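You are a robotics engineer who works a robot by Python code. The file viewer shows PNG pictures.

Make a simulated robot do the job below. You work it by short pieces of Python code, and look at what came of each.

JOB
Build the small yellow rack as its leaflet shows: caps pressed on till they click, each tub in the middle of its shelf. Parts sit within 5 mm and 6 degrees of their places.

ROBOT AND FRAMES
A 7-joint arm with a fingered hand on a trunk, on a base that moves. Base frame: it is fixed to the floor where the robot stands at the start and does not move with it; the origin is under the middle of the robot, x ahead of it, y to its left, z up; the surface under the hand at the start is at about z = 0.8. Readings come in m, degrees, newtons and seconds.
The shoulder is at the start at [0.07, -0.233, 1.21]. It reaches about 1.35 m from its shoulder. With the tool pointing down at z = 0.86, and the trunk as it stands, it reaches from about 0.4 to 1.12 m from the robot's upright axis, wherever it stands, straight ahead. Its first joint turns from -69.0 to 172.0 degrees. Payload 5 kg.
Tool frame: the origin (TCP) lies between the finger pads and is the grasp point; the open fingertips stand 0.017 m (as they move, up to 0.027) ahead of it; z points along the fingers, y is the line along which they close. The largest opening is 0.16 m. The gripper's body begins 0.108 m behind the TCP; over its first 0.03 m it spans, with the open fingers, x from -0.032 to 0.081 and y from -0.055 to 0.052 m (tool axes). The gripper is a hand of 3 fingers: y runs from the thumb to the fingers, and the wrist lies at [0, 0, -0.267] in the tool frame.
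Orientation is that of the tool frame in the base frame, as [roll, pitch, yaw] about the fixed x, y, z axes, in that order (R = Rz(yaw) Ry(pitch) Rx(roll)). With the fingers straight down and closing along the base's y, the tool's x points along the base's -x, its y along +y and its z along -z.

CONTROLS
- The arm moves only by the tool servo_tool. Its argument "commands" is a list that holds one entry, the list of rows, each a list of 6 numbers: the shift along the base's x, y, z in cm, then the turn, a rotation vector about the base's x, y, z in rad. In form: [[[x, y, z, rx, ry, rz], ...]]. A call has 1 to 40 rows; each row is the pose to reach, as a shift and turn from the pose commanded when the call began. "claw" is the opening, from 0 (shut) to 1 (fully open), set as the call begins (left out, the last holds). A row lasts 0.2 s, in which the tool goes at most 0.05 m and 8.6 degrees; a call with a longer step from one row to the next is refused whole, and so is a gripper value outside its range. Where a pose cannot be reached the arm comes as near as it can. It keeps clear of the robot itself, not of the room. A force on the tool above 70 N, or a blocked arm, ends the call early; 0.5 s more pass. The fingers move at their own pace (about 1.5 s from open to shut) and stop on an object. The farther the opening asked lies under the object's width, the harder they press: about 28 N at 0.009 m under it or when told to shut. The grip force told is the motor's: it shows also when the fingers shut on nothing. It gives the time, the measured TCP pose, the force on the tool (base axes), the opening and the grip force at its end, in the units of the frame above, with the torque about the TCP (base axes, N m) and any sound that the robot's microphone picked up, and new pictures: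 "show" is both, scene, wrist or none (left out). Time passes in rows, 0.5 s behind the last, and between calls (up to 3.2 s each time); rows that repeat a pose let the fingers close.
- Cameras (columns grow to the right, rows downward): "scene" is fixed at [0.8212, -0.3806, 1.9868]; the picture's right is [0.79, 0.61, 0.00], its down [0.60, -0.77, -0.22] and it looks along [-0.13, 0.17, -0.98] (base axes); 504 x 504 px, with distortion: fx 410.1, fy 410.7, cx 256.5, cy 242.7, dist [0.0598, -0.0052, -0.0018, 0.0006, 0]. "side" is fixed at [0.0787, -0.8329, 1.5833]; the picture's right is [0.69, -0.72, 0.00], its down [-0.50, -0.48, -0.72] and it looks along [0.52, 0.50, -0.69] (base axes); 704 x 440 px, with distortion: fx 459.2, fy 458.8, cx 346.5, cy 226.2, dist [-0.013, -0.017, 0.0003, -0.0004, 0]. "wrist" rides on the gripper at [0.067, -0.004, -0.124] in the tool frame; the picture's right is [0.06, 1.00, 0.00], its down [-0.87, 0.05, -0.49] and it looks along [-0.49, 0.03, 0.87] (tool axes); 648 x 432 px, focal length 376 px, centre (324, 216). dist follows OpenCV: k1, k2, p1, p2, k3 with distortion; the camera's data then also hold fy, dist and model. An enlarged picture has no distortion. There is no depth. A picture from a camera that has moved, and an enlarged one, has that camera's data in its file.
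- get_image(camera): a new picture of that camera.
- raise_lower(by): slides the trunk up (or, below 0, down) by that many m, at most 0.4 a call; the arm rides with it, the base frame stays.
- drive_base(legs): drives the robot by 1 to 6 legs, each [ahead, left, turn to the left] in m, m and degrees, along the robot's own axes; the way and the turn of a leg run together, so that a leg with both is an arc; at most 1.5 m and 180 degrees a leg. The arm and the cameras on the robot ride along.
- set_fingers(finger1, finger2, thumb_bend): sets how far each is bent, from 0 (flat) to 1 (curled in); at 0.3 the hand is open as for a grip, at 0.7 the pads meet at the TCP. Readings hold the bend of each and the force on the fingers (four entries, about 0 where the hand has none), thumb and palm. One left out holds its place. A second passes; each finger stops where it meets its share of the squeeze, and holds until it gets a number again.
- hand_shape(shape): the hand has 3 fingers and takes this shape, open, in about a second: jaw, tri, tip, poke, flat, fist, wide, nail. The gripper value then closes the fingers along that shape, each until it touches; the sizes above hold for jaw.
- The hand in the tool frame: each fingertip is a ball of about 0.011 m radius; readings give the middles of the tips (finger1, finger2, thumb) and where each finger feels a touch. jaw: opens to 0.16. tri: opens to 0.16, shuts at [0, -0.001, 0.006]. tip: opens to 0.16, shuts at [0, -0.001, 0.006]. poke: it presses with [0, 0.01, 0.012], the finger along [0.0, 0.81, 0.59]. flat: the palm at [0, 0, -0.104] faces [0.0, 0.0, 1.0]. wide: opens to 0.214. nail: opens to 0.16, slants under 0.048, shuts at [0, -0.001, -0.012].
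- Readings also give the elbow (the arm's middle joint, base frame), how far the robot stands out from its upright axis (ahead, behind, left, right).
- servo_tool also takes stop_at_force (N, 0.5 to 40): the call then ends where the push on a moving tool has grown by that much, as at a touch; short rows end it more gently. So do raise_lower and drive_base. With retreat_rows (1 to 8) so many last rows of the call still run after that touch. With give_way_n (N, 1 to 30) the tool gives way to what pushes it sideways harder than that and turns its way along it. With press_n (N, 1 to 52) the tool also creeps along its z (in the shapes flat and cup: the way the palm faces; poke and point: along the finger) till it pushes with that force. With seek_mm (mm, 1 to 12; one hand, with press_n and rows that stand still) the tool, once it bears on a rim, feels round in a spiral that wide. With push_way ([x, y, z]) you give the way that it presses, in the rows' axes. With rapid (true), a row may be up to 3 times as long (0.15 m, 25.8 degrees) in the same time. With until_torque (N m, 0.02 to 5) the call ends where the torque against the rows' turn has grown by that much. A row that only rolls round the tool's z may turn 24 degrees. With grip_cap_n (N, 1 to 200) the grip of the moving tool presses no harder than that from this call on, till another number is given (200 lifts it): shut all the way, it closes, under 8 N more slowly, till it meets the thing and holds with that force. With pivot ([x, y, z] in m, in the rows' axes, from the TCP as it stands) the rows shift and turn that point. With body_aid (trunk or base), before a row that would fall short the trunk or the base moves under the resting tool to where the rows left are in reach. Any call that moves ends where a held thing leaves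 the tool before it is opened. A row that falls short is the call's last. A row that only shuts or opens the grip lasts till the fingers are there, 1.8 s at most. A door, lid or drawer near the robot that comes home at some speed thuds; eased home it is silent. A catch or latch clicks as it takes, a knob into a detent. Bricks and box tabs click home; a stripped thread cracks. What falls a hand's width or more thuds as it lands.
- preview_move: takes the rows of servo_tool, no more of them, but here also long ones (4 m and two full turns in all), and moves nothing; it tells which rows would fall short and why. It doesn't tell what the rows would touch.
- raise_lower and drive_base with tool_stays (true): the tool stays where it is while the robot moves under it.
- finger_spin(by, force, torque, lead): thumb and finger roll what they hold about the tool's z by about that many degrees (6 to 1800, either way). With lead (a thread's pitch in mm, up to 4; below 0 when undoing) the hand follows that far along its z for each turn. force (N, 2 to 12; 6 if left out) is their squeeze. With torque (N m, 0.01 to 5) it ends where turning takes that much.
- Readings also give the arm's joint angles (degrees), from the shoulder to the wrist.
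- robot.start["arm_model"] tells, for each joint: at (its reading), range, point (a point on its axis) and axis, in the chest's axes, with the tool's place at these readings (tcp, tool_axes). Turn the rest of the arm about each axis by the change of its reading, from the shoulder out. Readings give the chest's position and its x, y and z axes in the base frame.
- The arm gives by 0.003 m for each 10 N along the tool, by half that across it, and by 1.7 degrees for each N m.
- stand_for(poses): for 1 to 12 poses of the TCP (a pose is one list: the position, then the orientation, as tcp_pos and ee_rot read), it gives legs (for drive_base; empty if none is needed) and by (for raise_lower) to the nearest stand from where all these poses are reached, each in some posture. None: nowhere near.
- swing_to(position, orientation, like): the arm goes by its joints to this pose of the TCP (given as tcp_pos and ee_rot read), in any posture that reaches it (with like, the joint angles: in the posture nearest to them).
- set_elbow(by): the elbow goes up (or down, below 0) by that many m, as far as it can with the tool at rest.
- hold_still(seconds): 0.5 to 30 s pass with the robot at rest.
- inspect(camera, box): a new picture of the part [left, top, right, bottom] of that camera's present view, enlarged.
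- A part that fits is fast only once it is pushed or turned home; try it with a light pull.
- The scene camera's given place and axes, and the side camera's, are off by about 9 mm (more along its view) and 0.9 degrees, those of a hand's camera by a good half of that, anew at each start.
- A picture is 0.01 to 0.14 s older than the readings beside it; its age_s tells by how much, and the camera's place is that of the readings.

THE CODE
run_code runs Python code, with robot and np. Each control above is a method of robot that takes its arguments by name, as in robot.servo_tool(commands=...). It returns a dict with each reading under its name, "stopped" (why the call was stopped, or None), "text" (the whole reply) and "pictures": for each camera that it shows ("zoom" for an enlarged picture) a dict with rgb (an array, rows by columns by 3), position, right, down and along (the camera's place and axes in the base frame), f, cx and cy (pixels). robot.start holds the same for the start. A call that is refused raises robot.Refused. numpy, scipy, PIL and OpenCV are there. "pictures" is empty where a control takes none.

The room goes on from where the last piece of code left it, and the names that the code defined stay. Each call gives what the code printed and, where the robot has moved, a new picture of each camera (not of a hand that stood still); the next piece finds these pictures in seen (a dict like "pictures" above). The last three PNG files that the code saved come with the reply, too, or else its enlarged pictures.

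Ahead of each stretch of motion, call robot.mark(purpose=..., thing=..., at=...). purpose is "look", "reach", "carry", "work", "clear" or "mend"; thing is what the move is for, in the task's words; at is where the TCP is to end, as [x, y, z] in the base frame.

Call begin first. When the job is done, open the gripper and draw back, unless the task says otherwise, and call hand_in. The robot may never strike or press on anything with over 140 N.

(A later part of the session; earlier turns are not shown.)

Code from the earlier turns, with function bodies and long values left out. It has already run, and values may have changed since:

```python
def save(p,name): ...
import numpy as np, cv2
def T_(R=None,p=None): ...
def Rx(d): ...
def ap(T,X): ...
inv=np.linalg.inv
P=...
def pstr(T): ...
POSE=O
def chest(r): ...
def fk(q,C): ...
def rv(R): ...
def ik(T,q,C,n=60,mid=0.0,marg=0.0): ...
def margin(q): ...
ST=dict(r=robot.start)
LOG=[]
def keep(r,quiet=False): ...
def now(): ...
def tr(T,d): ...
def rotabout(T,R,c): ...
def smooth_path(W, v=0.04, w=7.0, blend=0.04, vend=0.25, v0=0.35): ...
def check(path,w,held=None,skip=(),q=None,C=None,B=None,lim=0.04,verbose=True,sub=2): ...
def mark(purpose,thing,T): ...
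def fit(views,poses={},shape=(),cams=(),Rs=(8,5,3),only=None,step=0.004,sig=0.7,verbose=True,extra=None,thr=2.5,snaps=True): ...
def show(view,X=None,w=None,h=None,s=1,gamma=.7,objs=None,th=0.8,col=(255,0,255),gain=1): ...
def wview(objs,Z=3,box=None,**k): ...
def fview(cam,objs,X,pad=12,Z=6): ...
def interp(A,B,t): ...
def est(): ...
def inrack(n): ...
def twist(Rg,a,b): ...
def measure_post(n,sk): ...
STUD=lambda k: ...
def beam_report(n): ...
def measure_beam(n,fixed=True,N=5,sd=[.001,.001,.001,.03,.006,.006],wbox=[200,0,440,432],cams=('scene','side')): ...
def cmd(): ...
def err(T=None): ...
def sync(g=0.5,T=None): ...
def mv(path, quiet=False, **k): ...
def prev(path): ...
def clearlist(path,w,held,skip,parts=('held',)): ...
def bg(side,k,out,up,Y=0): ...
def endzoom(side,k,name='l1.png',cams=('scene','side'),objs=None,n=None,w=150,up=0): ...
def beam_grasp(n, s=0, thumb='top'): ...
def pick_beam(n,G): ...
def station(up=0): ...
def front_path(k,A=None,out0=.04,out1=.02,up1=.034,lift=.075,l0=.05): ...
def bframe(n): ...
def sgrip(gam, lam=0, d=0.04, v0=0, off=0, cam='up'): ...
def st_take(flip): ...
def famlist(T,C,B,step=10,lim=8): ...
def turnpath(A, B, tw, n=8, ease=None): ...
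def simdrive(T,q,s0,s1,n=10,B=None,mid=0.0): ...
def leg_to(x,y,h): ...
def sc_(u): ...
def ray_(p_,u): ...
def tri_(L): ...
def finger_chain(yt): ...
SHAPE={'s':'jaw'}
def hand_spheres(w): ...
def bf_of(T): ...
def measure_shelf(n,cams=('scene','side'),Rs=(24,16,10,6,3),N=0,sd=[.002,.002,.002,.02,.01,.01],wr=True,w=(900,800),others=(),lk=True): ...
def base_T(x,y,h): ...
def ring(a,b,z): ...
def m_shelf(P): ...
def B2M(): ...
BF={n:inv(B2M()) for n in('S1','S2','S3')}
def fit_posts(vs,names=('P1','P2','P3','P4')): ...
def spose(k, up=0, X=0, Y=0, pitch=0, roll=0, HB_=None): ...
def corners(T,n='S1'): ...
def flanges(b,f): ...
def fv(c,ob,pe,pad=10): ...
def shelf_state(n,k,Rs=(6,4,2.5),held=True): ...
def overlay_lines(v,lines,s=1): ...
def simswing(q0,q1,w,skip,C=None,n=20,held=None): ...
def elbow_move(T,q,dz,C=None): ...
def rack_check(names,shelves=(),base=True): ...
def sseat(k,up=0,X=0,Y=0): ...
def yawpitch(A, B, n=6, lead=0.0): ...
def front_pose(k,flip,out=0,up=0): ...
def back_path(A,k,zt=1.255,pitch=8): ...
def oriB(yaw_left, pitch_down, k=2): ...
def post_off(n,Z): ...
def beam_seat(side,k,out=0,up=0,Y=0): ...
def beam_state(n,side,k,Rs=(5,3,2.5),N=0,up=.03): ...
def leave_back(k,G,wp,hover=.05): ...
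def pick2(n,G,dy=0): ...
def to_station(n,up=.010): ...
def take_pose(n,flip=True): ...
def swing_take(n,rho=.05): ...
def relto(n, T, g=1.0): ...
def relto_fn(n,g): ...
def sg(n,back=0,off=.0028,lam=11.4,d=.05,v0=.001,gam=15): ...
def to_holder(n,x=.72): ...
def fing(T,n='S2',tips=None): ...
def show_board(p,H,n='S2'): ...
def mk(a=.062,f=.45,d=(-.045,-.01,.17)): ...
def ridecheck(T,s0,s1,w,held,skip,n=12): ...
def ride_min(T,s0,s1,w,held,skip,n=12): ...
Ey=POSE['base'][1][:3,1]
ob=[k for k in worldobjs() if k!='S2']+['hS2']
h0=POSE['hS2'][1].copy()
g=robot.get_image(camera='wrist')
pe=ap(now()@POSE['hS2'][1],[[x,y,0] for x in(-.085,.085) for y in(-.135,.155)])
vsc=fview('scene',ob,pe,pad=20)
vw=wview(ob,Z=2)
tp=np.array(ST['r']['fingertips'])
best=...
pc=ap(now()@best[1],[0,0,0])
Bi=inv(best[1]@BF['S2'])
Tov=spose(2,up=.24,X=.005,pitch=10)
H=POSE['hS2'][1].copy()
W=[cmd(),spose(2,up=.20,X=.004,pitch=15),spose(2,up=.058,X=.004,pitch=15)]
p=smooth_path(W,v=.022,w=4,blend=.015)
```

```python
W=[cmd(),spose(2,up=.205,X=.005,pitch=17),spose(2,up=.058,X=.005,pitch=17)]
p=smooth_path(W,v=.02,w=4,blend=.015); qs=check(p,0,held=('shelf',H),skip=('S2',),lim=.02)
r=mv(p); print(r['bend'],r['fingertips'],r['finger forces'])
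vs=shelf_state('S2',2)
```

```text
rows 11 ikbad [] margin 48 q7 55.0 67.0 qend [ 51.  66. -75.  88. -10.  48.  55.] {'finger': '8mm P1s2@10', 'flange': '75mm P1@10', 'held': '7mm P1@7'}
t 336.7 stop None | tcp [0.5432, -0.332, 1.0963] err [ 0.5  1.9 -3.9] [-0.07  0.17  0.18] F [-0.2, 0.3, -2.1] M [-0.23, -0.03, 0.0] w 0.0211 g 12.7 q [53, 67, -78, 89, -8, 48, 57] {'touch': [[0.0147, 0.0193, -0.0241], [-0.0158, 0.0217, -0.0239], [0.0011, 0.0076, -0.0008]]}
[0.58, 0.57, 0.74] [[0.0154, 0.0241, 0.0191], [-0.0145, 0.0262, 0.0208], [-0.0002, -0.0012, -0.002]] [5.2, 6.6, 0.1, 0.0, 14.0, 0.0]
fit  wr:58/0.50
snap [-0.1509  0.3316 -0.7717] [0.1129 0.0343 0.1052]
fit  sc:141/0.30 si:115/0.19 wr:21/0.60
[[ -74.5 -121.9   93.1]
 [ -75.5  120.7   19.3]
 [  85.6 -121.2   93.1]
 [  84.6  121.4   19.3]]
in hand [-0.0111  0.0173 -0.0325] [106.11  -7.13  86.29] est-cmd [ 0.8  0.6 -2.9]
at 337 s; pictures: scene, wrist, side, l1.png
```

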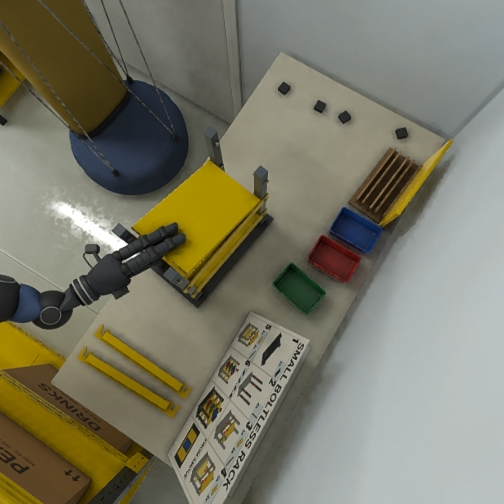

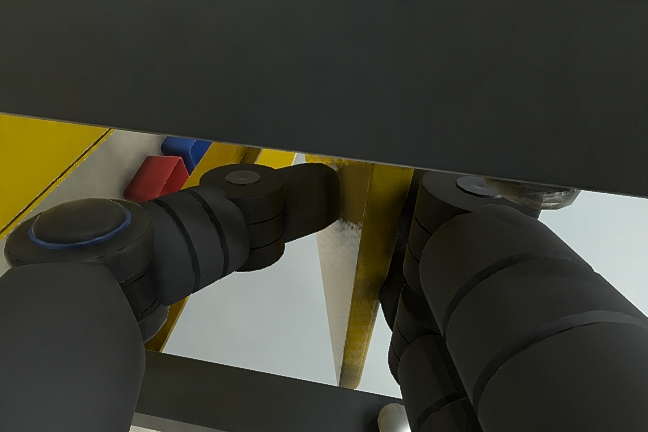

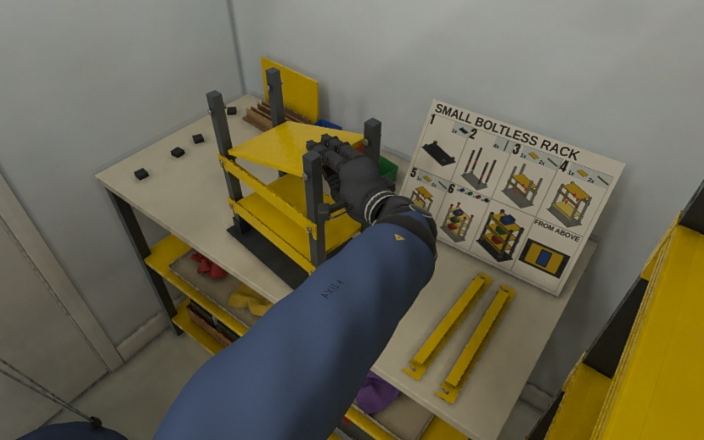

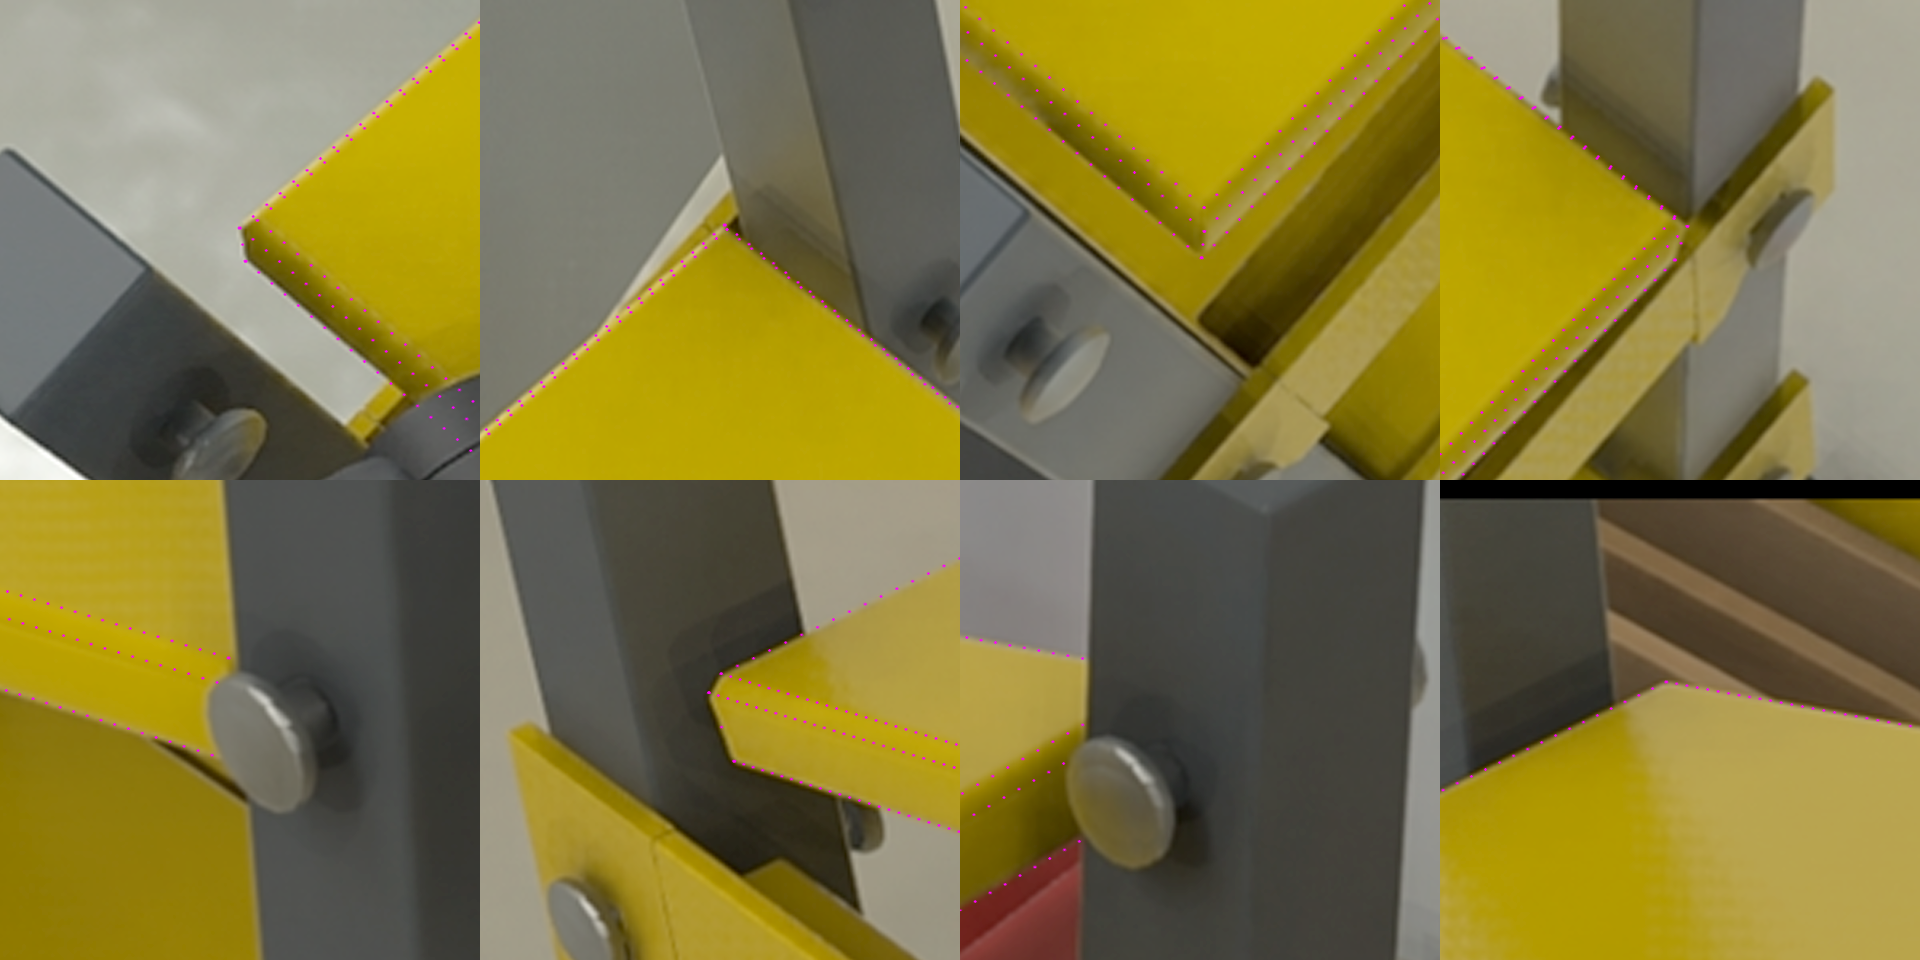

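```python
H=POSE['hS2'][1].copy(); HB=H@BF['S2']
W=[cmd(),spose(2,up=.038,X=.004,pitch=7,roll=2),spose(2,up=.023,X=-.0017,pitch=0,roll=5),spose(2,up=.0135,X=-.0017,roll=5),spose(2,up=.0105,X=.0005,roll=5)]
p=smooth_path(W,v=.008,w=2.5,blend=.004); qs=check(p,0,held=('shelf',H),skip=('S2',),lim=.03); clearlist(p,0,('shelf',H),('S2',),('finger','tip','palm','cam'))
for T in p: c=corners(T,'S2'); c[:,2]-=222.3; print(c[:4].round(1).tolist())
```

```text
rows 12 ikbad [] margin 53 q7 57.0 68.0 qend [ 36.  58. -66.  76.   5.  61.  68.] {'finger': '8mm P1s2@0', 'cam': '29mm B1h1@11', 'flange': '75mm B1h1@9', 'held': '1mm B6@11'}
0:finger/P1s2 8  1:finger/P1s2 9  2:finger/P1s2 10  3:finger/P1 15  4:finger/P1 15  5:finger/P1 15  6:finger/P1s1 14  7:finger/P1 13  8:finger/P1 12  9:finger/P1 12  10:finger/P1 13  11:finger/P1 14
[[-75.5, -122.7, 91.0], [-75.6, 121.3, 21.8], [84.7, -122.7, 90.6], [84.5, 121.3, 21.4]]
[[-75.6, -123.4, 84.3], [-75.8, 122.5, 22.4], [84.5, -123.6, 82.9], [84.3, 122.3, 21.0]]
[[-75.8, -124.2, 76.2], [-76.0, 123.8, 23.2], [84.4, -124.6, 73.6], [84.1, 123.4, 20.6]]
[[-75.9, -125.0, 68.0], [-76.1, 124.8, 24.1], [84.2, -125.5, 64.2], [84.0, 124.2, 20.3]]
[[-76.1, -125.7, 59.8], [-76.2, 125.5, 25.0], [84.0, -126.4, 54.8], [83.9, 124.8, 19.9]]
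[[-77.1, -126.2, 52.1], [-77.2, 126.1, 26.1], [82.9, -126.8, 45.2], [82.8, 125.5, 19.2]]
[[-78.7, -126.4, 44.7], [-78.9, 126.6, 27.4], [81.2, -126.9, 35.5], [81.0, 126.1, 18.1]]
[[-80.3, -126.6, 37.3], [-80.4, 126.9, 28.7], [79.5, -126.9, 25.7], [79.3, 126.6, 17.1]]
[[-81.7, -126.8, 30.0], [-81.7, 126.8, 29.4], [77.8, -126.8, 16.3], [77.8, 126.8, 15.6]]
[[-81.9, -126.8, 24.0], [-81.9, 126.8, 24.0], [77.7, -126.8, 10.1], [77.7, 126.8, 10.1]]
[[-81.2, -126.8, 19.8], [-81.2, 126.8, 19.8], [78.4, -126.8, 5.8], [78.4, 126.8, 5.8]]
[[-79.7, -126.8, 17.5], [-79.7, 126.8, 17.5], [79.9, -126.8, 3.5], [79.9, 126.8, 3.5]]
at 337 s; pictures: none, as the robot has not moved
```

```python
r=mv(p); print(r['bend'],r['finger forces'])
vs=shelf_state('S2',2)
```

```text
t 339.7 stop None | tcp [0.5365, -0.3357, 1.0252] err [-1.  -1.1 -0.8] [ 0.2  -0.06 -0.06] F [0.2, -0.5, -3.5] M [-0.15, -0.01, 0.07] w 0.0211 g 13.6 q [36, 58, -66, 77, 6, 61, 68] {'touch': [[0.014, 0.0203, -0.0241], [-0.0155, 0.0226, -0.024], [0.0018, 0.0078, -0.0019]]}
[0.58, 0.57, 0.74] [5.3, 6.7, 0.0, 0.0, 14.3, 0.1]
fit  wr:74/0.52
snap [-0.3719 -0.1386  0.1306] [-0.3599 -0.0955  0.2352]
fit  sc:90/0.49 si:90/0.47 wr:15/1.96
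[[ -80.1 -127.9   16. ]
 [ -80.2  125.7   17.2]
 [  79.6 -127.8    4.5]
 [  79.6  125.8    5.7]]
in hand [-0.0116  0.0168 -0.0322] [106.35  -6.78  85.48] est-cmd [-0.9 -1.3 -0.4]
at 340 s; pictures: scene, wrist, side, l1.png
```

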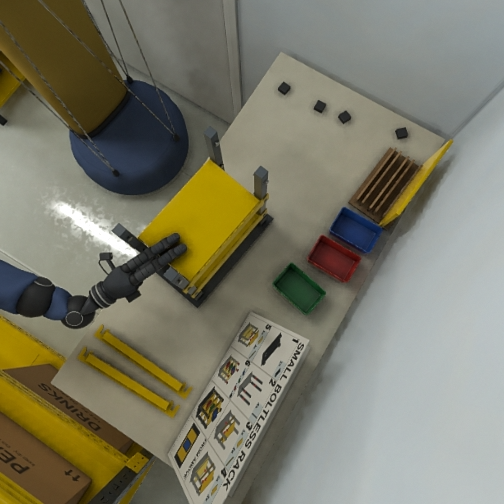

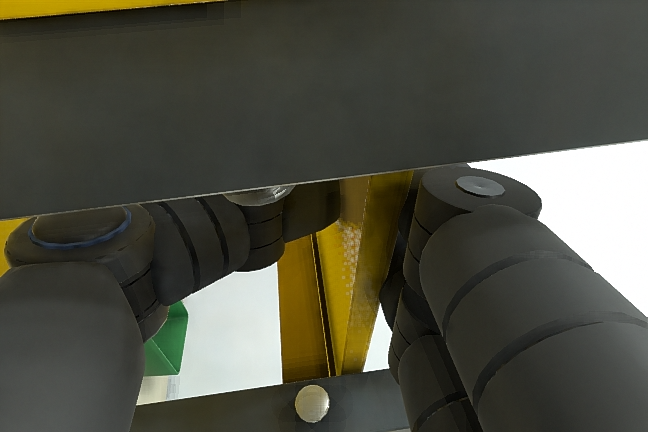

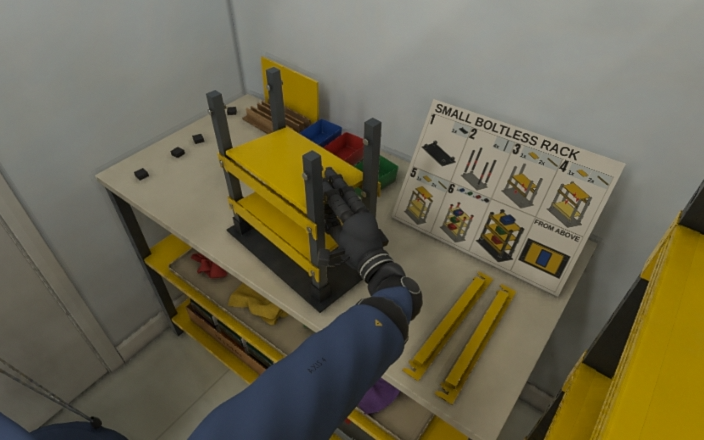

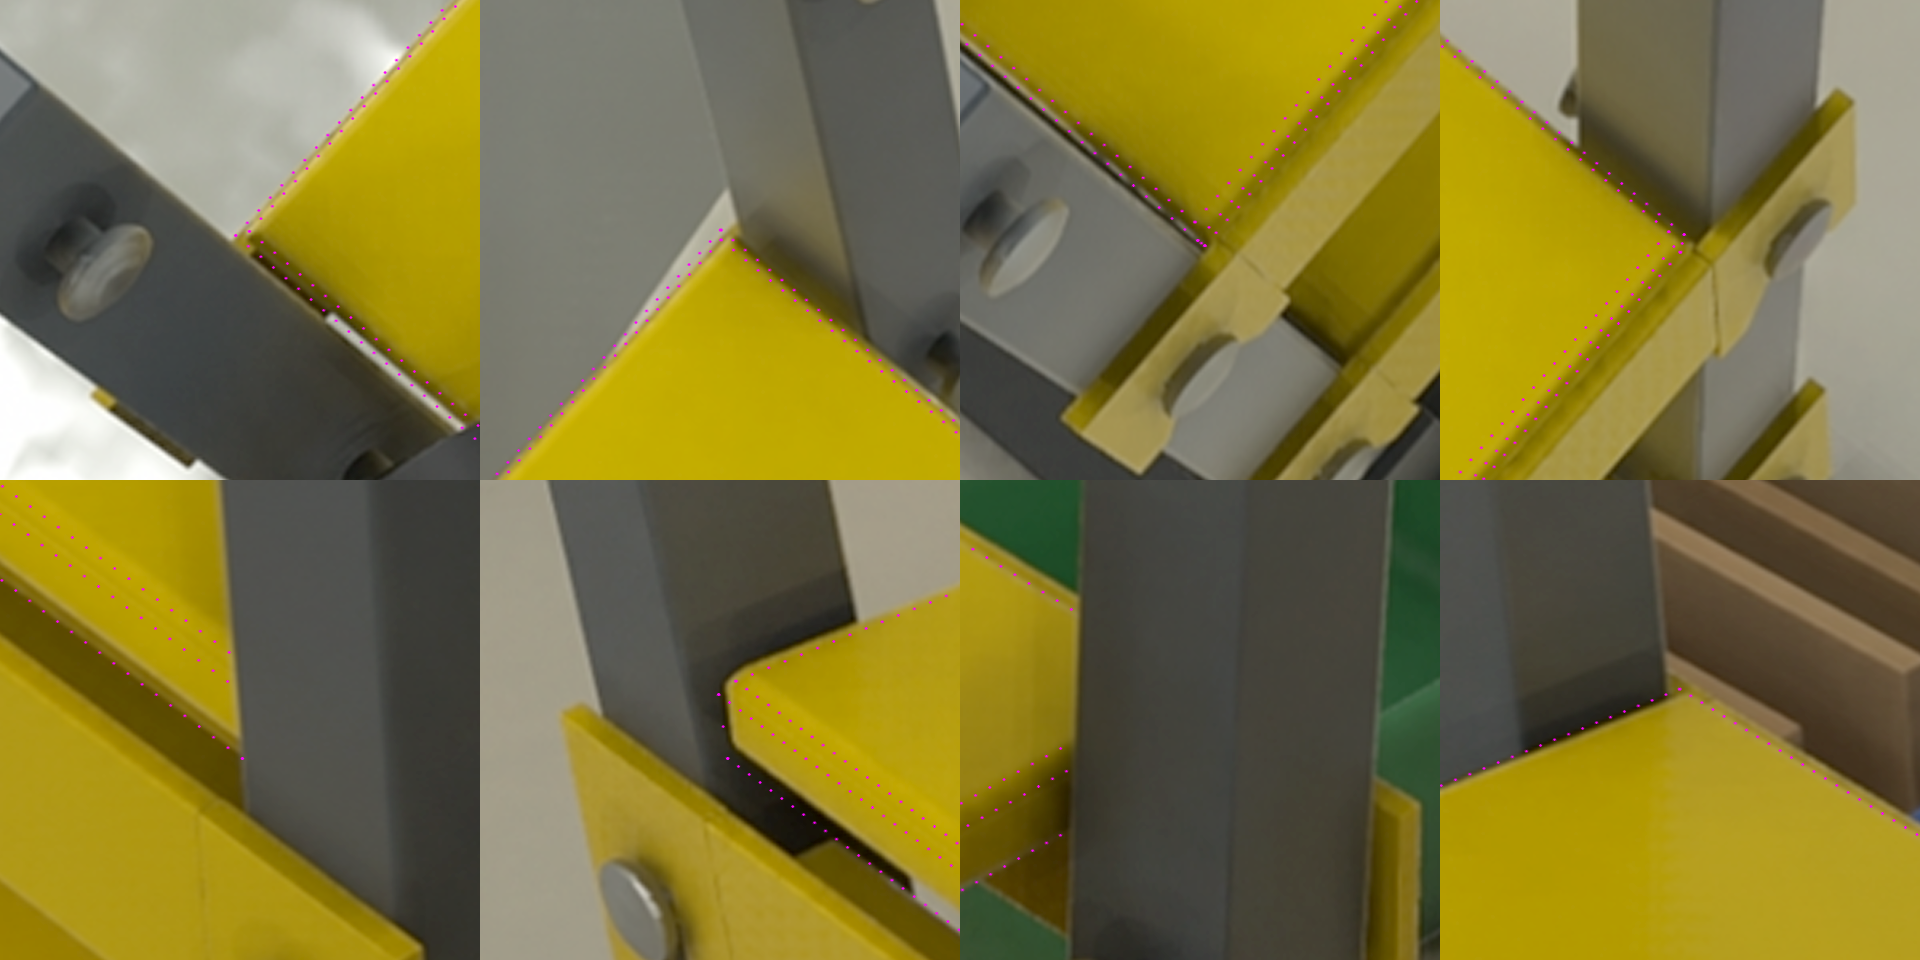

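```python
Hp=H.copy(); Ex=POSE['base'][1][:3,0]
res=[]
for dx in(0,.001,.002,.003):
    Tn=now(); POSE['hS2'][1]=inv(Tn)@tr(Tn@Hp,dx*Ex)
    f=fit(vs[:2],{'hS2':'full'},only=['hS2'],Rs=(3,2.5,2),verbose=False,snaps=False); e=np.concatenate(f['r']); sc=(np.abs(e)<.6).sum()
    X=ap(inv(POSE['base'][1])@est()@POSE['hS2'][1],[[x*P['sW']/2,y*P['sL']/2,0] for x in(-1,1) for y in(-1,1)])*1000; X[:,2]-=221.5; print(dx,sc,len(e),X.round(1).tolist()); res.append((sc,POSE['hS2'][1].copy()))
POSE['hS2'][1]=max(res,key=lambda a:a[0])[1]; Tw=est()@POSE['hS2'][1]
ims=[np.hstack([show(v,ap(Tw,[x*P['sW']/2,y*P['sL']/2,.0045]),150,150,3.2,gamma=.7,objs=['hS2','B6','B1'])[:480,:480] for x in(-1,1) for y in(-1,1)]) for v in vs[:2]]
save(np.vstack(ims),'l1.png')
```

```text
0 104 173 [[-80.3, -127.6, 16.3], [-79.9, 126.0, 17.0], [79.5, -127.8, 4.8], [79.8, 125.8, 5.5]]
0.001 149 220 [[-79.4, -127.3, 17.3], [-78.5, 126.3, 17.8], [80.2, -127.9, 3.7], [81.1, 125.7, 4.2]]
0.002 150 217 [[-78.5, -127.6, 16.5], [-78.1, 126.0, 17.1], [81.2, -127.9, 4.7], [81.7, 125.7, 5.4]]
0.003 79 143 [[-78.5, -127.5, 18.0], [-77.6, 126.1, 17.6], [81.1, -128.1, 5.1], [82.0, 125.5, 4.8]]
at 340 s; pictures: l1.png
```

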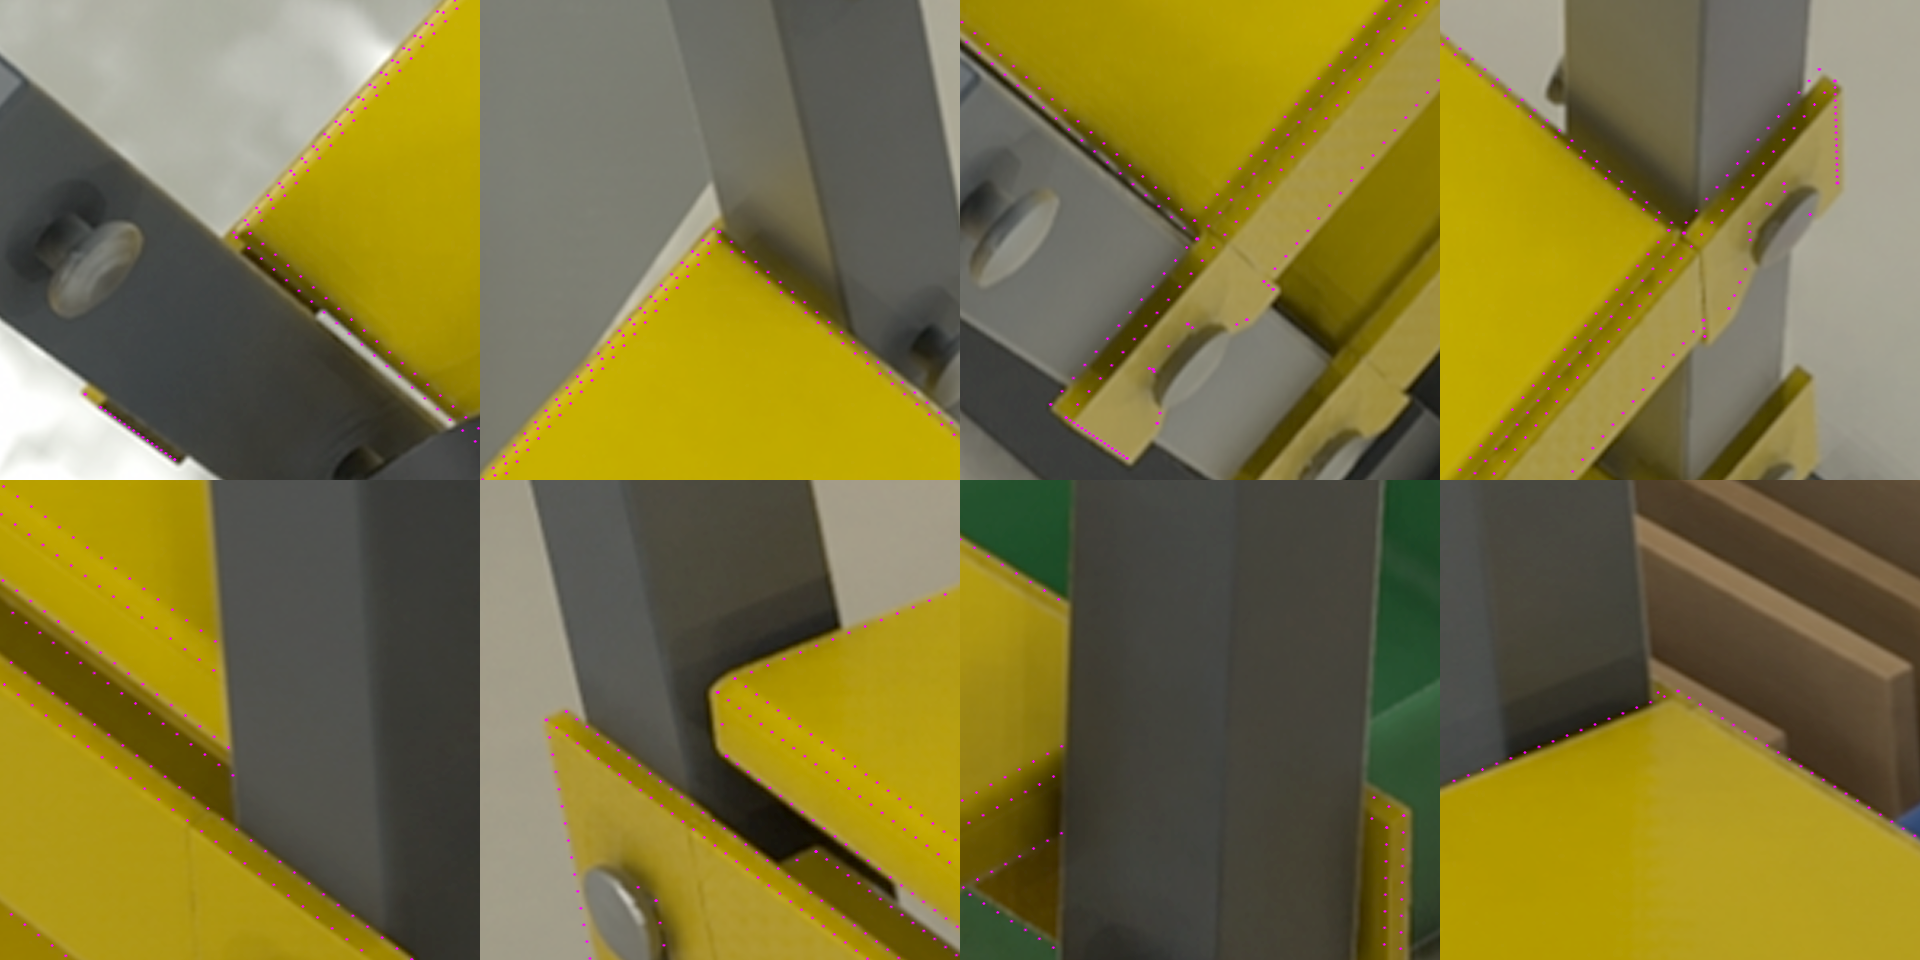

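```python
POSE['hS2'][1]=H.copy()
W=[cmd(),spose(2,up=.0005,X=-.0001,Y=.0005)]
p=smooth_path(W,v=.004,w=1.3,blend=.004); print(len(p))
r=mv(p+[p[-1]]); print(r['bend'],r['finger forces'])
vs=shelf_state('S2',2,Rs=(4,3,2.5))
for r_ in LOG:
    if 218<r_['time_s']<223: print(r_['time_s'],r_['bend'],r_['fingertips'],r_['tcp_pos'])
```

```text
6
t 341.2 stop None | tcp [0.5366, -0.3335, 1.0152] err [-1.3  0.6 -0.5] [-0.14  0.06  0.14] F [0.1, -0.3, -2.3] M [-0.18, 0.04, 0.02] w 0.0211 g 12.9 q [36, 57, -67, 75, 8, 63, 64] {'touch': [[0.0146, 0.0192, -0.0243], [-0.0161, 0.022, -0.0234], [0.0004, 0.0082, -0.0013]]}
[0.58, 0.57, 0.74] [5.4, 6.7, 0.0, 0.0, 14.3, 0.1]
fit  wr:69/0.28
snap [-1.5052 -1.2425  1.3084] [-0.0989  0.0381  0.216 ]
fit  sc:83/0.36 si:47/0.19 wr:17/0.49
[[ -83.1 -126.9    1. ]
 [ -83.2  126.7    1.3]
 [  77.  -126.9    1.1]
 [  76.9  126.7    1.4]]
in hand [-0.009   0.0175 -0.0336] [106.05  -6.96  86.19] est-cmd [-0.7 -0.1 -0.5]
218.7 [0.55, 0.55, 0.78] [[0.0159, 0.0301, 0.0197], [-0.0146, 0.0296, 0.0199], [-0.0002, 0.0043, -0.0078]] [0.5395, -0.3173, 0.8914]
220.0 [0.46, 0.46, 0.68] [[0.0158, 0.055, 0.016], [-0.0148, 0.0556, 0.0163], [0.0002, -0.015, 0.0043]] [0.5411, -0.317, 0.889]
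222.1 [0.53, 0.53, 0.69] [[0.0151, 0.0452, 0.0062], [-0.0149, 0.0432, 0.0062], [-0.0008, -0.0161, 0.0049]] [0.5355, -0.404, 0.9021]
at 341 s; pictures: scene, wrist, side, l1.png
```

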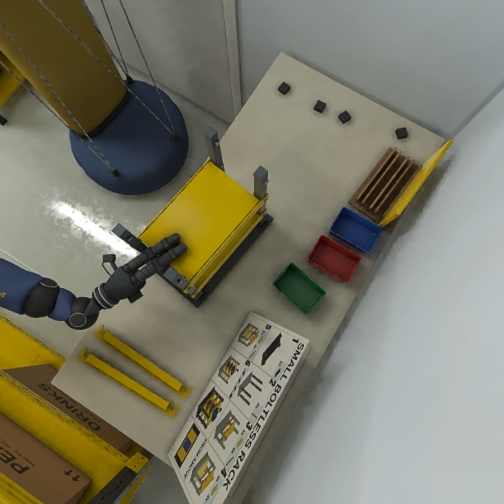

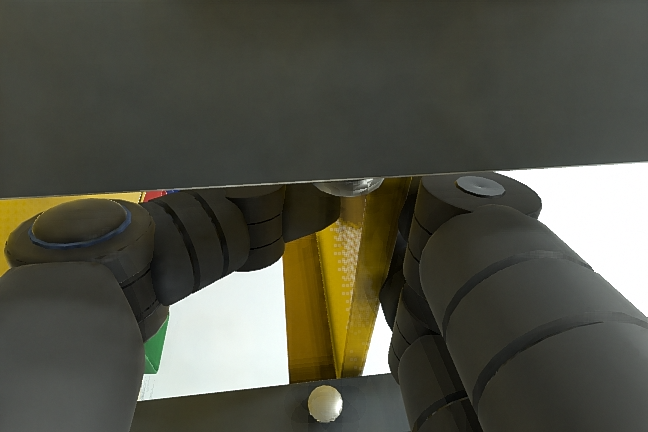

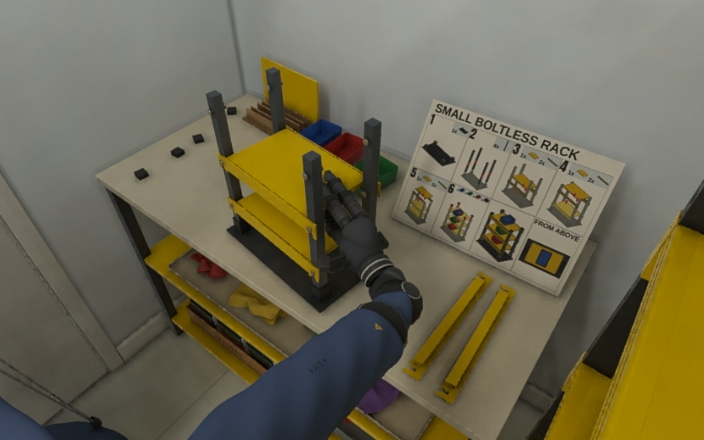

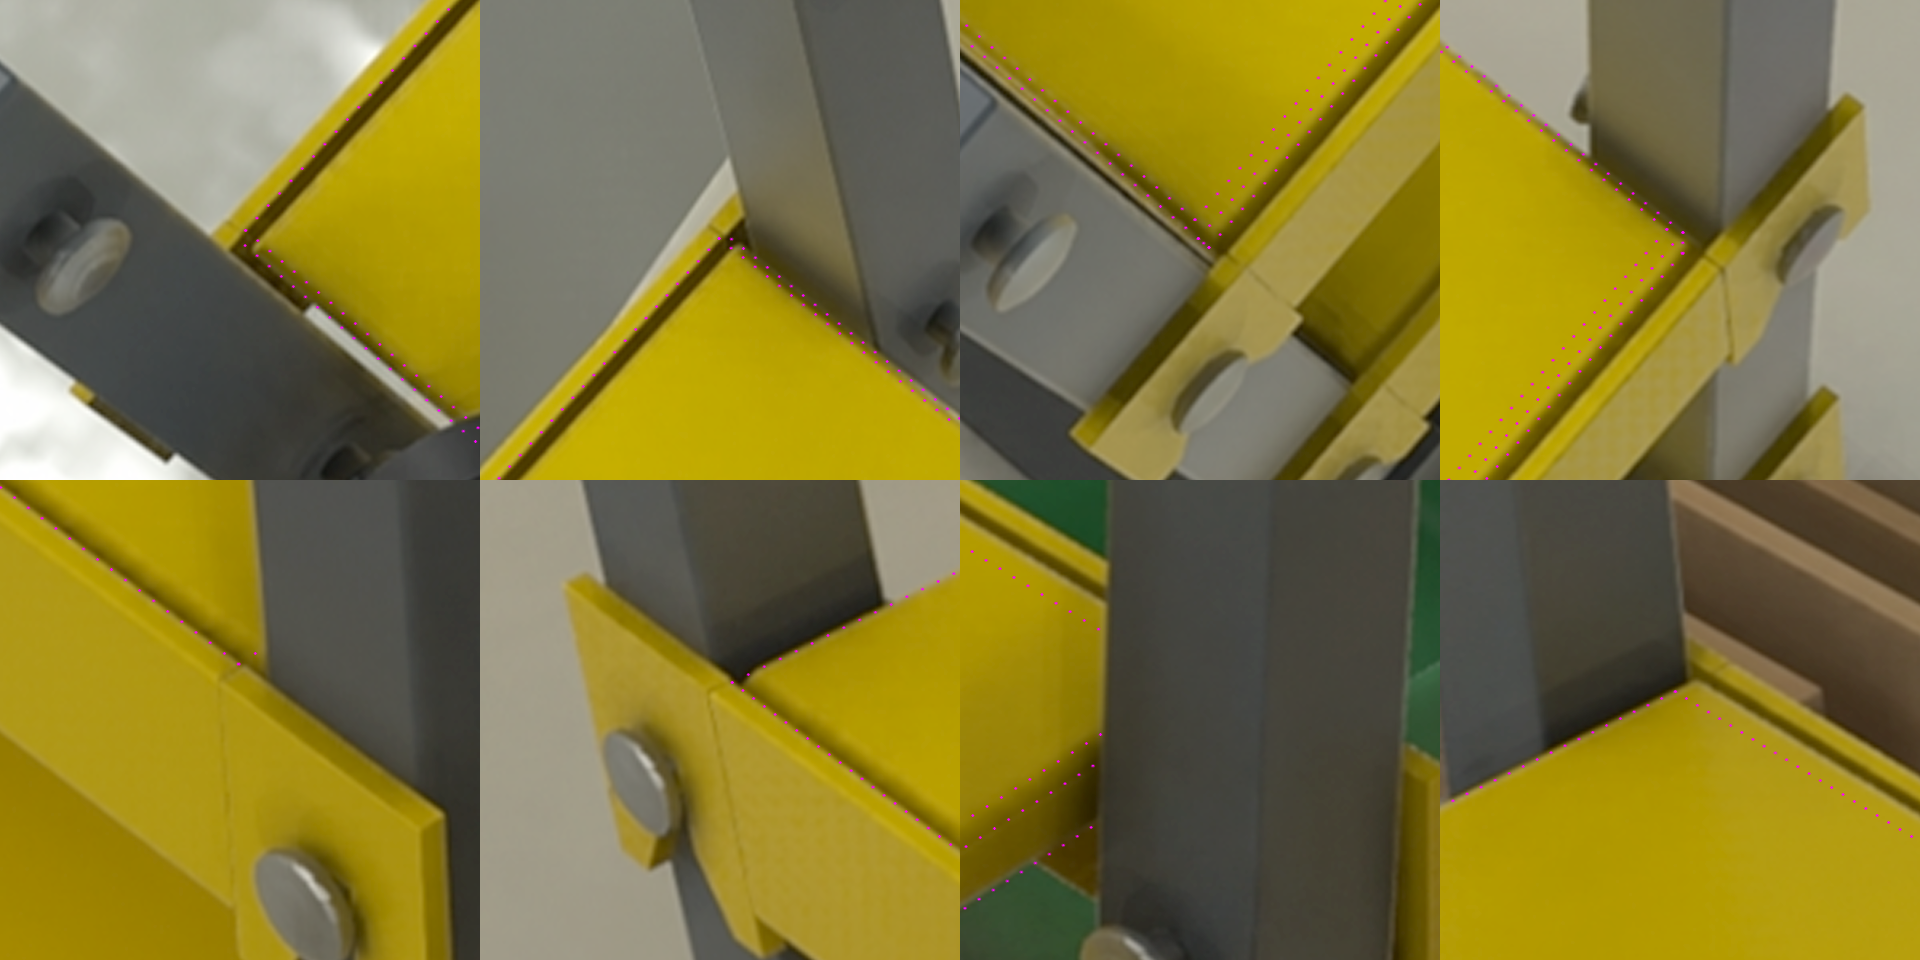

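```python
for r_ in LOG:
    if 218<r_['time_s']<304: print(r_['time_s'],np.round(r_['tcp_pos'],3).tolist(),np.round(r_['ee_rot']).tolist(),np.round(r_['joint angles']).astype(int).tolist(),np.round(r_['elbow'],2).tolist(),r_['width'],r_['robot x, y, heading'][0],r_['stopped'] and r_['stopped'][:25])
```

```text
218.7 [0.54, -0.317, 0.891] [88.0, 3.0, 173.0] [11, 72, -83, 78, 65, 61, 77] [0.3, -0.67, 1.3] 0.0254 -0.075 None
220.0 [0.541, -0.317, 0.889] [87.0, 3.0, 173.0] [11, 72, -83, 78, 65, 62, 77] [0.31, -0.67, 1.3] 0.0575 -0.075 None
222.1 [0.536, -0.404, 0.902] [87.0, 3.0, 173.0] [-7, 70, -60, 70, 72, 72, 90] [0.25, -0.68, 1.29] 0.0471 -0.075 None
225.3 [0.546, -0.43, 1.234] [115.0, 4.0, 177.0] [-7, 123, -67, 110, 53, 54, 72] [0.3, -0.63, 1.79] 0.0002 -0.075 None
226.2 [0.546, -0.43, 1.234] [115.0, 4.0, 177.0] [-7, 123, -67, 110, 53, 54, 72] [0.3, -0.63, 1.79] 0.1597 -0.075 None
230.7 [0.546, -0.43, 1.235] [115.0, 4.0, 177.0] [64, 116, -89, 112, -23, 58, 42] [0.08, -0.75, 1.6] 0.1594 -0.075 None
236.7 [0.592, 0.367, 0.872] [-180.0, -0.0, -174.0] [84, 5, -117, 80, -62, -1, 91] [0.6, -0.01, 1.44] 0.0268 -0.075 None
239.4 [0.587, 0.376, 0.818] [180.0, 0.0, -174.0] [81, 3, -119, 75, -59, -2, 89] [0.58, 0.01, 1.4] 0.0272 -0.075 None
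240.9 [0.588, 0.377, 0.818] [-180.0, -0.0, -174.0] [81, 2, -119, 74, -59, -1, 89] [0.58, 0.01, 1.4] 0.0173 -0.075 None
242.9 [0.602, 0.317, 0.986] [180.0, 0.0, -174.0] [93, 12, -114, 92, -66, 2, 95] [0.62, -0.07, 1.52] 0.0174 -0.075 None
245.2 [0.471, 0.062, 0.986] [180.0, -0.0, 166.0] [93, 12, -114, 92, -66, 2, 95] [0.35, -0.31, 1.52] 0.0174 -0.2793 None
253.0 [0.63, -0.243, 1.047] [-89.0, -0.0, -92.0] [63, 41, -119, 98, 77, -45, -131] [0.18, -0.58, 1.29] 0.0173 -0.279 None
255.1 [0.609, -0.246, 1.046] [-90.0, -0.0, -92.0] [54, 45, -107, 102, 73, -41, -136] [0.14, -0.6, 1.25] 0.0173 -0.279 None
257.7 [0.607, -0.245, 1.014] [-90.0, 0.0, -92.0] [52, 43, -107, 98, 73, -40, -134] [0.13, -0.59, 1.23] 0.0172 -0.279 None
260.3 [0.58, -0.239, 1.017] [-90.0, 0.0, -92.0] [46, 44, -100, 102, 73, -37, -140] [0.1, -0.6, 1.21] 0.0331 -0.279 None
266.9 [0.554, -0.466, 0.869] [180.0, -0.0, -175.0] [75, 48, -99, 74, -68, -4, 21] [0.19, -0.62, 1.39] 0.027 -0.279 None
269.4 [0.555, -0.462, 0.819] [-180.0, 0.0, -175.0] [72, 46, -100, 70, -64, -4, 20] [0.2, -0.61, 1.37] 0.0279 -0.279 None
270.7 [0.556, -0.462, 0.819] [-180.0, 0.0, -175.0] [72, 46, -100, 70, -64, -4, 20] [0.2, -0.61, 1.37] 0.0181 -0.279 None
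274.4 [0.495, -0.38, 1.196] [-180.0, 0.0, 178.0] [115, 49, -121, 101, -75, 13, 52] [0.16, -0.63, 1.66] 0.0181 -0.279 None
276.1 [0.495, -0.382, 1.186] [-179.0, 1.0, 178.0] [115, 49, -122, 102, -75, 11, 52] [0.16, -0.64, 1.65] 0.018 -0.279 stopped in row 6: the for
281.1 [0.536, -0.433, 1.177] [90.0, 0.0, 179.0] [63, 64, -82, 71, -20, 81, 50] [0.05, -0.72, 1.38] 0.0337 -0.279 None
282.6 [0.537, -0.391, 1.175] [90.0, 0.0, 179.0] [61, 64, -78, 75, -20, 76, 51] [0.05, -0.72, 1.37] 0.0337 -0.279 None
285.0 [0.537, -0.391, 1.175] [90.0, 0.0, 178.0] [61, 63, -78, 75, -20, 76, 51] [0.05, -0.72, 1.37] 0.0114 -0.279 None
291.0 [0.444, -0.243, 1.054] [179.0, -0.0, 88.0] [100, 42, -117, 109, -68, 0, 157] [0.23, -0.58, 1.57] 0.0111 -0.279 None
293.4 [0.463, -0.242, 1.051] [177.0, -0.0, 88.0] [100, 42, -116, 108, -68, -2, 157] [0.23, -0.58, 1.57] 0.0111 -0.279 None
296.4 [0.467, -0.243, 1.02] [177.0, -0.0, 88.0] [98, 42, -117, 106, -66, -3, 156] [0.24, -0.58, 1.55] 0.0111 -0.279 stopped in row 12: the fo
297.0 [0.465, -0.242, 1.021] [177.0, -0.0, 88.0] [98, 42, -117, 106, -66, -3, 156] [0.24, -0.58, 1.55] 0.0111 -0.279 None
299.5 [0.465, -0.243, 1.071] [177.0, -0.0, 88.0] [101, 42, -115, 108, -69, -1, 157] [0.23, -0.58, 1.58] 0.0338 -0.279 None
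302.7 [0.773, 0.032, 1.24] [170.0, -75.0, 91.0] [79, 30, -87, 65, -22, 41, 152] [0.29, -0.48, 1.41] 0.0336 -0.279 None
303.6 [0.773, 0.032, 1.24] [170.0, -75.0, 91.0] [78, 30, -87, 65, -21, 41, 152] [0.29, -0.48, 1.41] 0.0002 -0.279 None
at 341 s; pictures: none, as the robot has not moved
```

```python
POSE['S2'][1]=sseat(2)@inv(BF['S2']); HS2=H.copy()
A=cmd(); G=beam_grasp('B3',0); print(pstr(G))
w1=tr(A,-.088*Ey+[0,0,.005]); Hov=tr(G,[0,-.004,.05])
M=interp(w1,Hov,.55); M[:3,3]=[.575,-.545,1.01]
SHAPE['s']='jaw'
p=smooth_path([A,w1,M,T_(G[:3,:3],G[:3,3]+[0,-.004,.10]),Hov],v=.04,w=7.5,blend=.025,v0=.3)
qs=check(p[3:],.05,lim=.06)
for x in qs[::2]: print(x.round(),fk(x,chest(ST['r']))[1][3].round(2),int(margin(x)))
qh=qs[-1]
# carry
H=POSE['hB6'][1].copy(); Hb=inv(G)@POSE['B3'][1]; print(pstr(Hb),pstr(H))
y1=np.degrees(np.arctan2(G[1,0],G[0,0]))-np.degrees(np.arctan2(oriB(0,90)[1,0],oriB(0,90)[0,0])); y1=(y1+180)%360-180; print(y1)
print(pstr(bg('back',3,.018,.034)))
```

```text
[ 0.6109 -0.6145  0.8184] [ 179.8     0.   -174.86]
rows 16 ikbad [] margin 19 q7 12.0 61.0 qend [  83.   43. -122.   53.  -57.   17.   12.] {'finger': '59mm B4l@15', 'elbow': '80mm sidecam@6', 'tip': '38mm B4l@15'}
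[ 44.  61. -74.  67.   2.  70.  61.] [ 0.03 -0.71  1.29] 44
[ 62.  63. -95.  67.  -9.  67.  51.] [ 0.06 -0.72  1.37] 48
[  78.   62. -111.   66.  -22.   62.   40.] [ 0.09 -0.72  1.43] 35
[  89.   59. -121.   65.  -34.   55.   30.] [ 0.12 -0.7   1.48] 25
[  92.   55. -126.   63.  -43.   46.   23.] [ 0.16 -0.68  1.5 ] 21
[  92.   50. -127.   61.  -50.   35.   18.] [ 0.19 -0.65  1.5 ] 19
[  91.   46. -127.   59.  -56.   23.   15.] [ 0.22 -0.62  1.49] 19
[  85.   43. -124.   54.  -57.   18.   13.] [ 0.23 -0.6   1.45] 22
[ 0.     -0.0204  0.0179] [ -90.2    0.  -180. ] [ 0.0003 -0.0183  0.0192] [-90.38   0.12 179.97]
-83.25091514731547
[ 0.6248 -0.2461  1.1683] [-90.38   0.03 -91.69]
at 341 s; pictures: none, as the robot has not moved
```

```python
H=Hb.copy()
def back_path(k,A,y1,wp,out=.018,up=.034):
    W=[A,tr(A,[0,0,.05])]+[T_(oriB(y1*f,pd),X) for X,f,pd in wp]+[bg('back',k,out+.012,up+.045),bg('back',k,out,up)]
    return smooth_path(W,v=.04,w=6,blend=.035,v0=.25,vend=.2)
wp=[([.60,-.59,1.02],.72,84),([.65,-.56,1.15],.28,55),([.675,-.45,1.275],0,20),([.66,-.29,1.27],0,5)]
q,e=ik(G,qh,chest(ST['r']),n=20,mid=.03)
p=back_path(3,G,y1,wp); qs=check(p,.017,held=('beam',H),skip=('B3',),q=q,lim=.07)
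for x,T in list(zip(qs,p))[::2]: print(T[:3,3].round(2),x.round(),fk(x,chest(ST['r']))[1][3].round(2),int(margin(x)))
clearlist(p,.017,('beam',H),('B3',))
```

```text
rows 29 ikbad [] margin 15 q7 -137.0 10.0 qend [  63.   49. -106.  111.   68.  -49. -137.] {'finger': '29mm B4l@0', 'tip': '17mm table@0', 'cam': '31mm P1@28', 'held': '9mm P3@28', 'fore': '36mm sidecam@17', 'elbow': '20mm sidecam@17'}
[ 0.61 -0.61  0.84] [  79.   42. -119.   49.  -57.   16.   10.] [ 0.24 -0.59  1.41] 27
[ 0.61 -0.61  0.9 ] [  85.   45. -117.   58.  -62.   11.    6.] [ 0.22 -0.61  1.45] 22
[ 0.6  -0.6   0.98] [  91.   49. -116.   67.  -66.    6.   -2.] [ 0.2  -0.64  1.5 ] 17
[ 0.61 -0.59  1.04] [  96.   51. -116.   75.  -68.   -0.   -8.] [ 0.18 -0.66  1.53] 15
[ 0.62 -0.58  1.07] [  98.   54. -115.   82.  -67.   -9.  -14.] [ 0.16 -0.67  1.54] 17
[ 0.63 -0.57  1.1 ] [  99.   56. -113.   87.  -64.  -17.  -21.] [ 0.15 -0.68  1.55] 19
[ 0.64 -0.56  1.14] [ 100.   59. -111.   92.  -61.  -23.  -30.] [ 0.13 -0.7   1.55] 23
[ 0.65 -0.54  1.17] [  99.   62. -109.   99.  -54.  -31.  -39.] [ 0.1  -0.72  1.54] 30
[ 0.66 -0.51  1.21] [  97.   66. -106.  105.  -43.  -38.  -49.] [ 0.07 -0.74  1.53] 38
[ 0.67 -0.48  1.24] [  94.   69. -105.  109.  -27.  -42.  -63.] [ 0.05 -0.75  1.51] 34
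[ 0.67 -0.44  1.27] [  90.   69. -104.  113.   -8.  -44.  -80.] [ 0.04 -0.75  1.49] 31
[ 0.67 -0.36  1.27] [  83.   64. -105.  116.   14.  -53.  -94.] [ 0.08 -0.73  1.46] 28
[ 0.66 -0.28  1.26] [  77.   55. -108.  115.   46.  -57. -119.] [ 0.14 -0.68  1.41] 28
[ 0.64 -0.25  1.2 ] [  68.   49. -109.  112.   67.  -52. -135.] [ 0.17 -0.64  1.35] 17
[ 0.63 -0.25  1.17] [  63.   49. -106.  111.   68.  -49. -137.] [ 0.16 -0.63  1.32] 15
0:held/table 14  1:held/B4l 42  2:held/leaf 63  3:held/leaf 83  4:held/leaf 105  5:held/leaf 126  6:held/B6h2 135  7:held/B6h2 127  8:held/B6h2 121  9:held/P3 116  10:held/P3 109  11:held/P3s2 102  12:held/P3s2 93  13:held/P3s2 85  14:held/P3s2 77  15:held/P3 75  16:held/P3 75  17:held/P3 80  18:held/P3 90  19:held/P3 102  20:held/P3 112  21:held/P3 109  22:held/P3 106  23:held/P3 104  24:held/P3 87  25:held/P3 56  26:held/P3 30  27:held/P3 13  28:held/P3 9
at 341 s; pictures: none, as the robot has not moved
```

```python
mark('clear','shelf for level 2',w1)
r=keep(robot.set_fingers(finger1=.53,finger2=.53,thumb_bend=.64),True); print(r['bend'],r['fingertips'],r['finger forces'],r['wrist_force'],r.get('sound'),r.get('touch'))
ff=r['finger forces']
if max(ff)<.6:
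    p0=smooth_path([cmd(),tr(cmd(),-.035*Ey+[0,0,.003])],v=.02,v0=.3,vend=.9)
    mark('reach','back beam for level 3',G)
    p=p0+smooth_path([p0[-1],w1,M,T_(G[:3,:3],G[:3,3]+[0,-.004,.11]),tr(G,[0,-.004,.06])],v=.04,w=7.5,blend=.025,v0=.5)
    check(p,.05,lim=.03)
    if prev(p): r=mv(p); print(r['bend'],r['fingertips'])
```

```text
[0.49, 0.47, 0.64] [[0.0145, 0.0491, 0.0168], [-0.0151, 0.0521, 0.0163], [0.0002, -0.023, 0.0042]] [0.0, 0.0, 0.1, 0.0, 0.0, 0.0] [-0.1, 0.0, -0.1] None None
rows 21 ikbad [] margin 19 q7 12.0 66.0 qend [  84.   43. -122.   54.  -57.   17.   12.] {'finger': '14mm P1@0', 'tip': '9mm S2@0'}
preview: every row is in reach
t 347.2 stop None | tcp [0.6125, -0.6169, 0.8759] err [ 1.6  1.6 -2.5] [0.09 0.11 0.26] F [0.4, -0.5, 0.7] M [-0.02, -0.02, 0.04] w 0.0549 g 0.1 q [86, 44, -125, 56, -56, 17, 13] {}
[0.53, 0.53, 0.64] [[0.0153, 0.0451, 0.0051], [-0.015, 0.0448, 0.0061], [0.0002, -0.0239, 0.0054]]
at 347 s; pictures: scene, wrist, side
```

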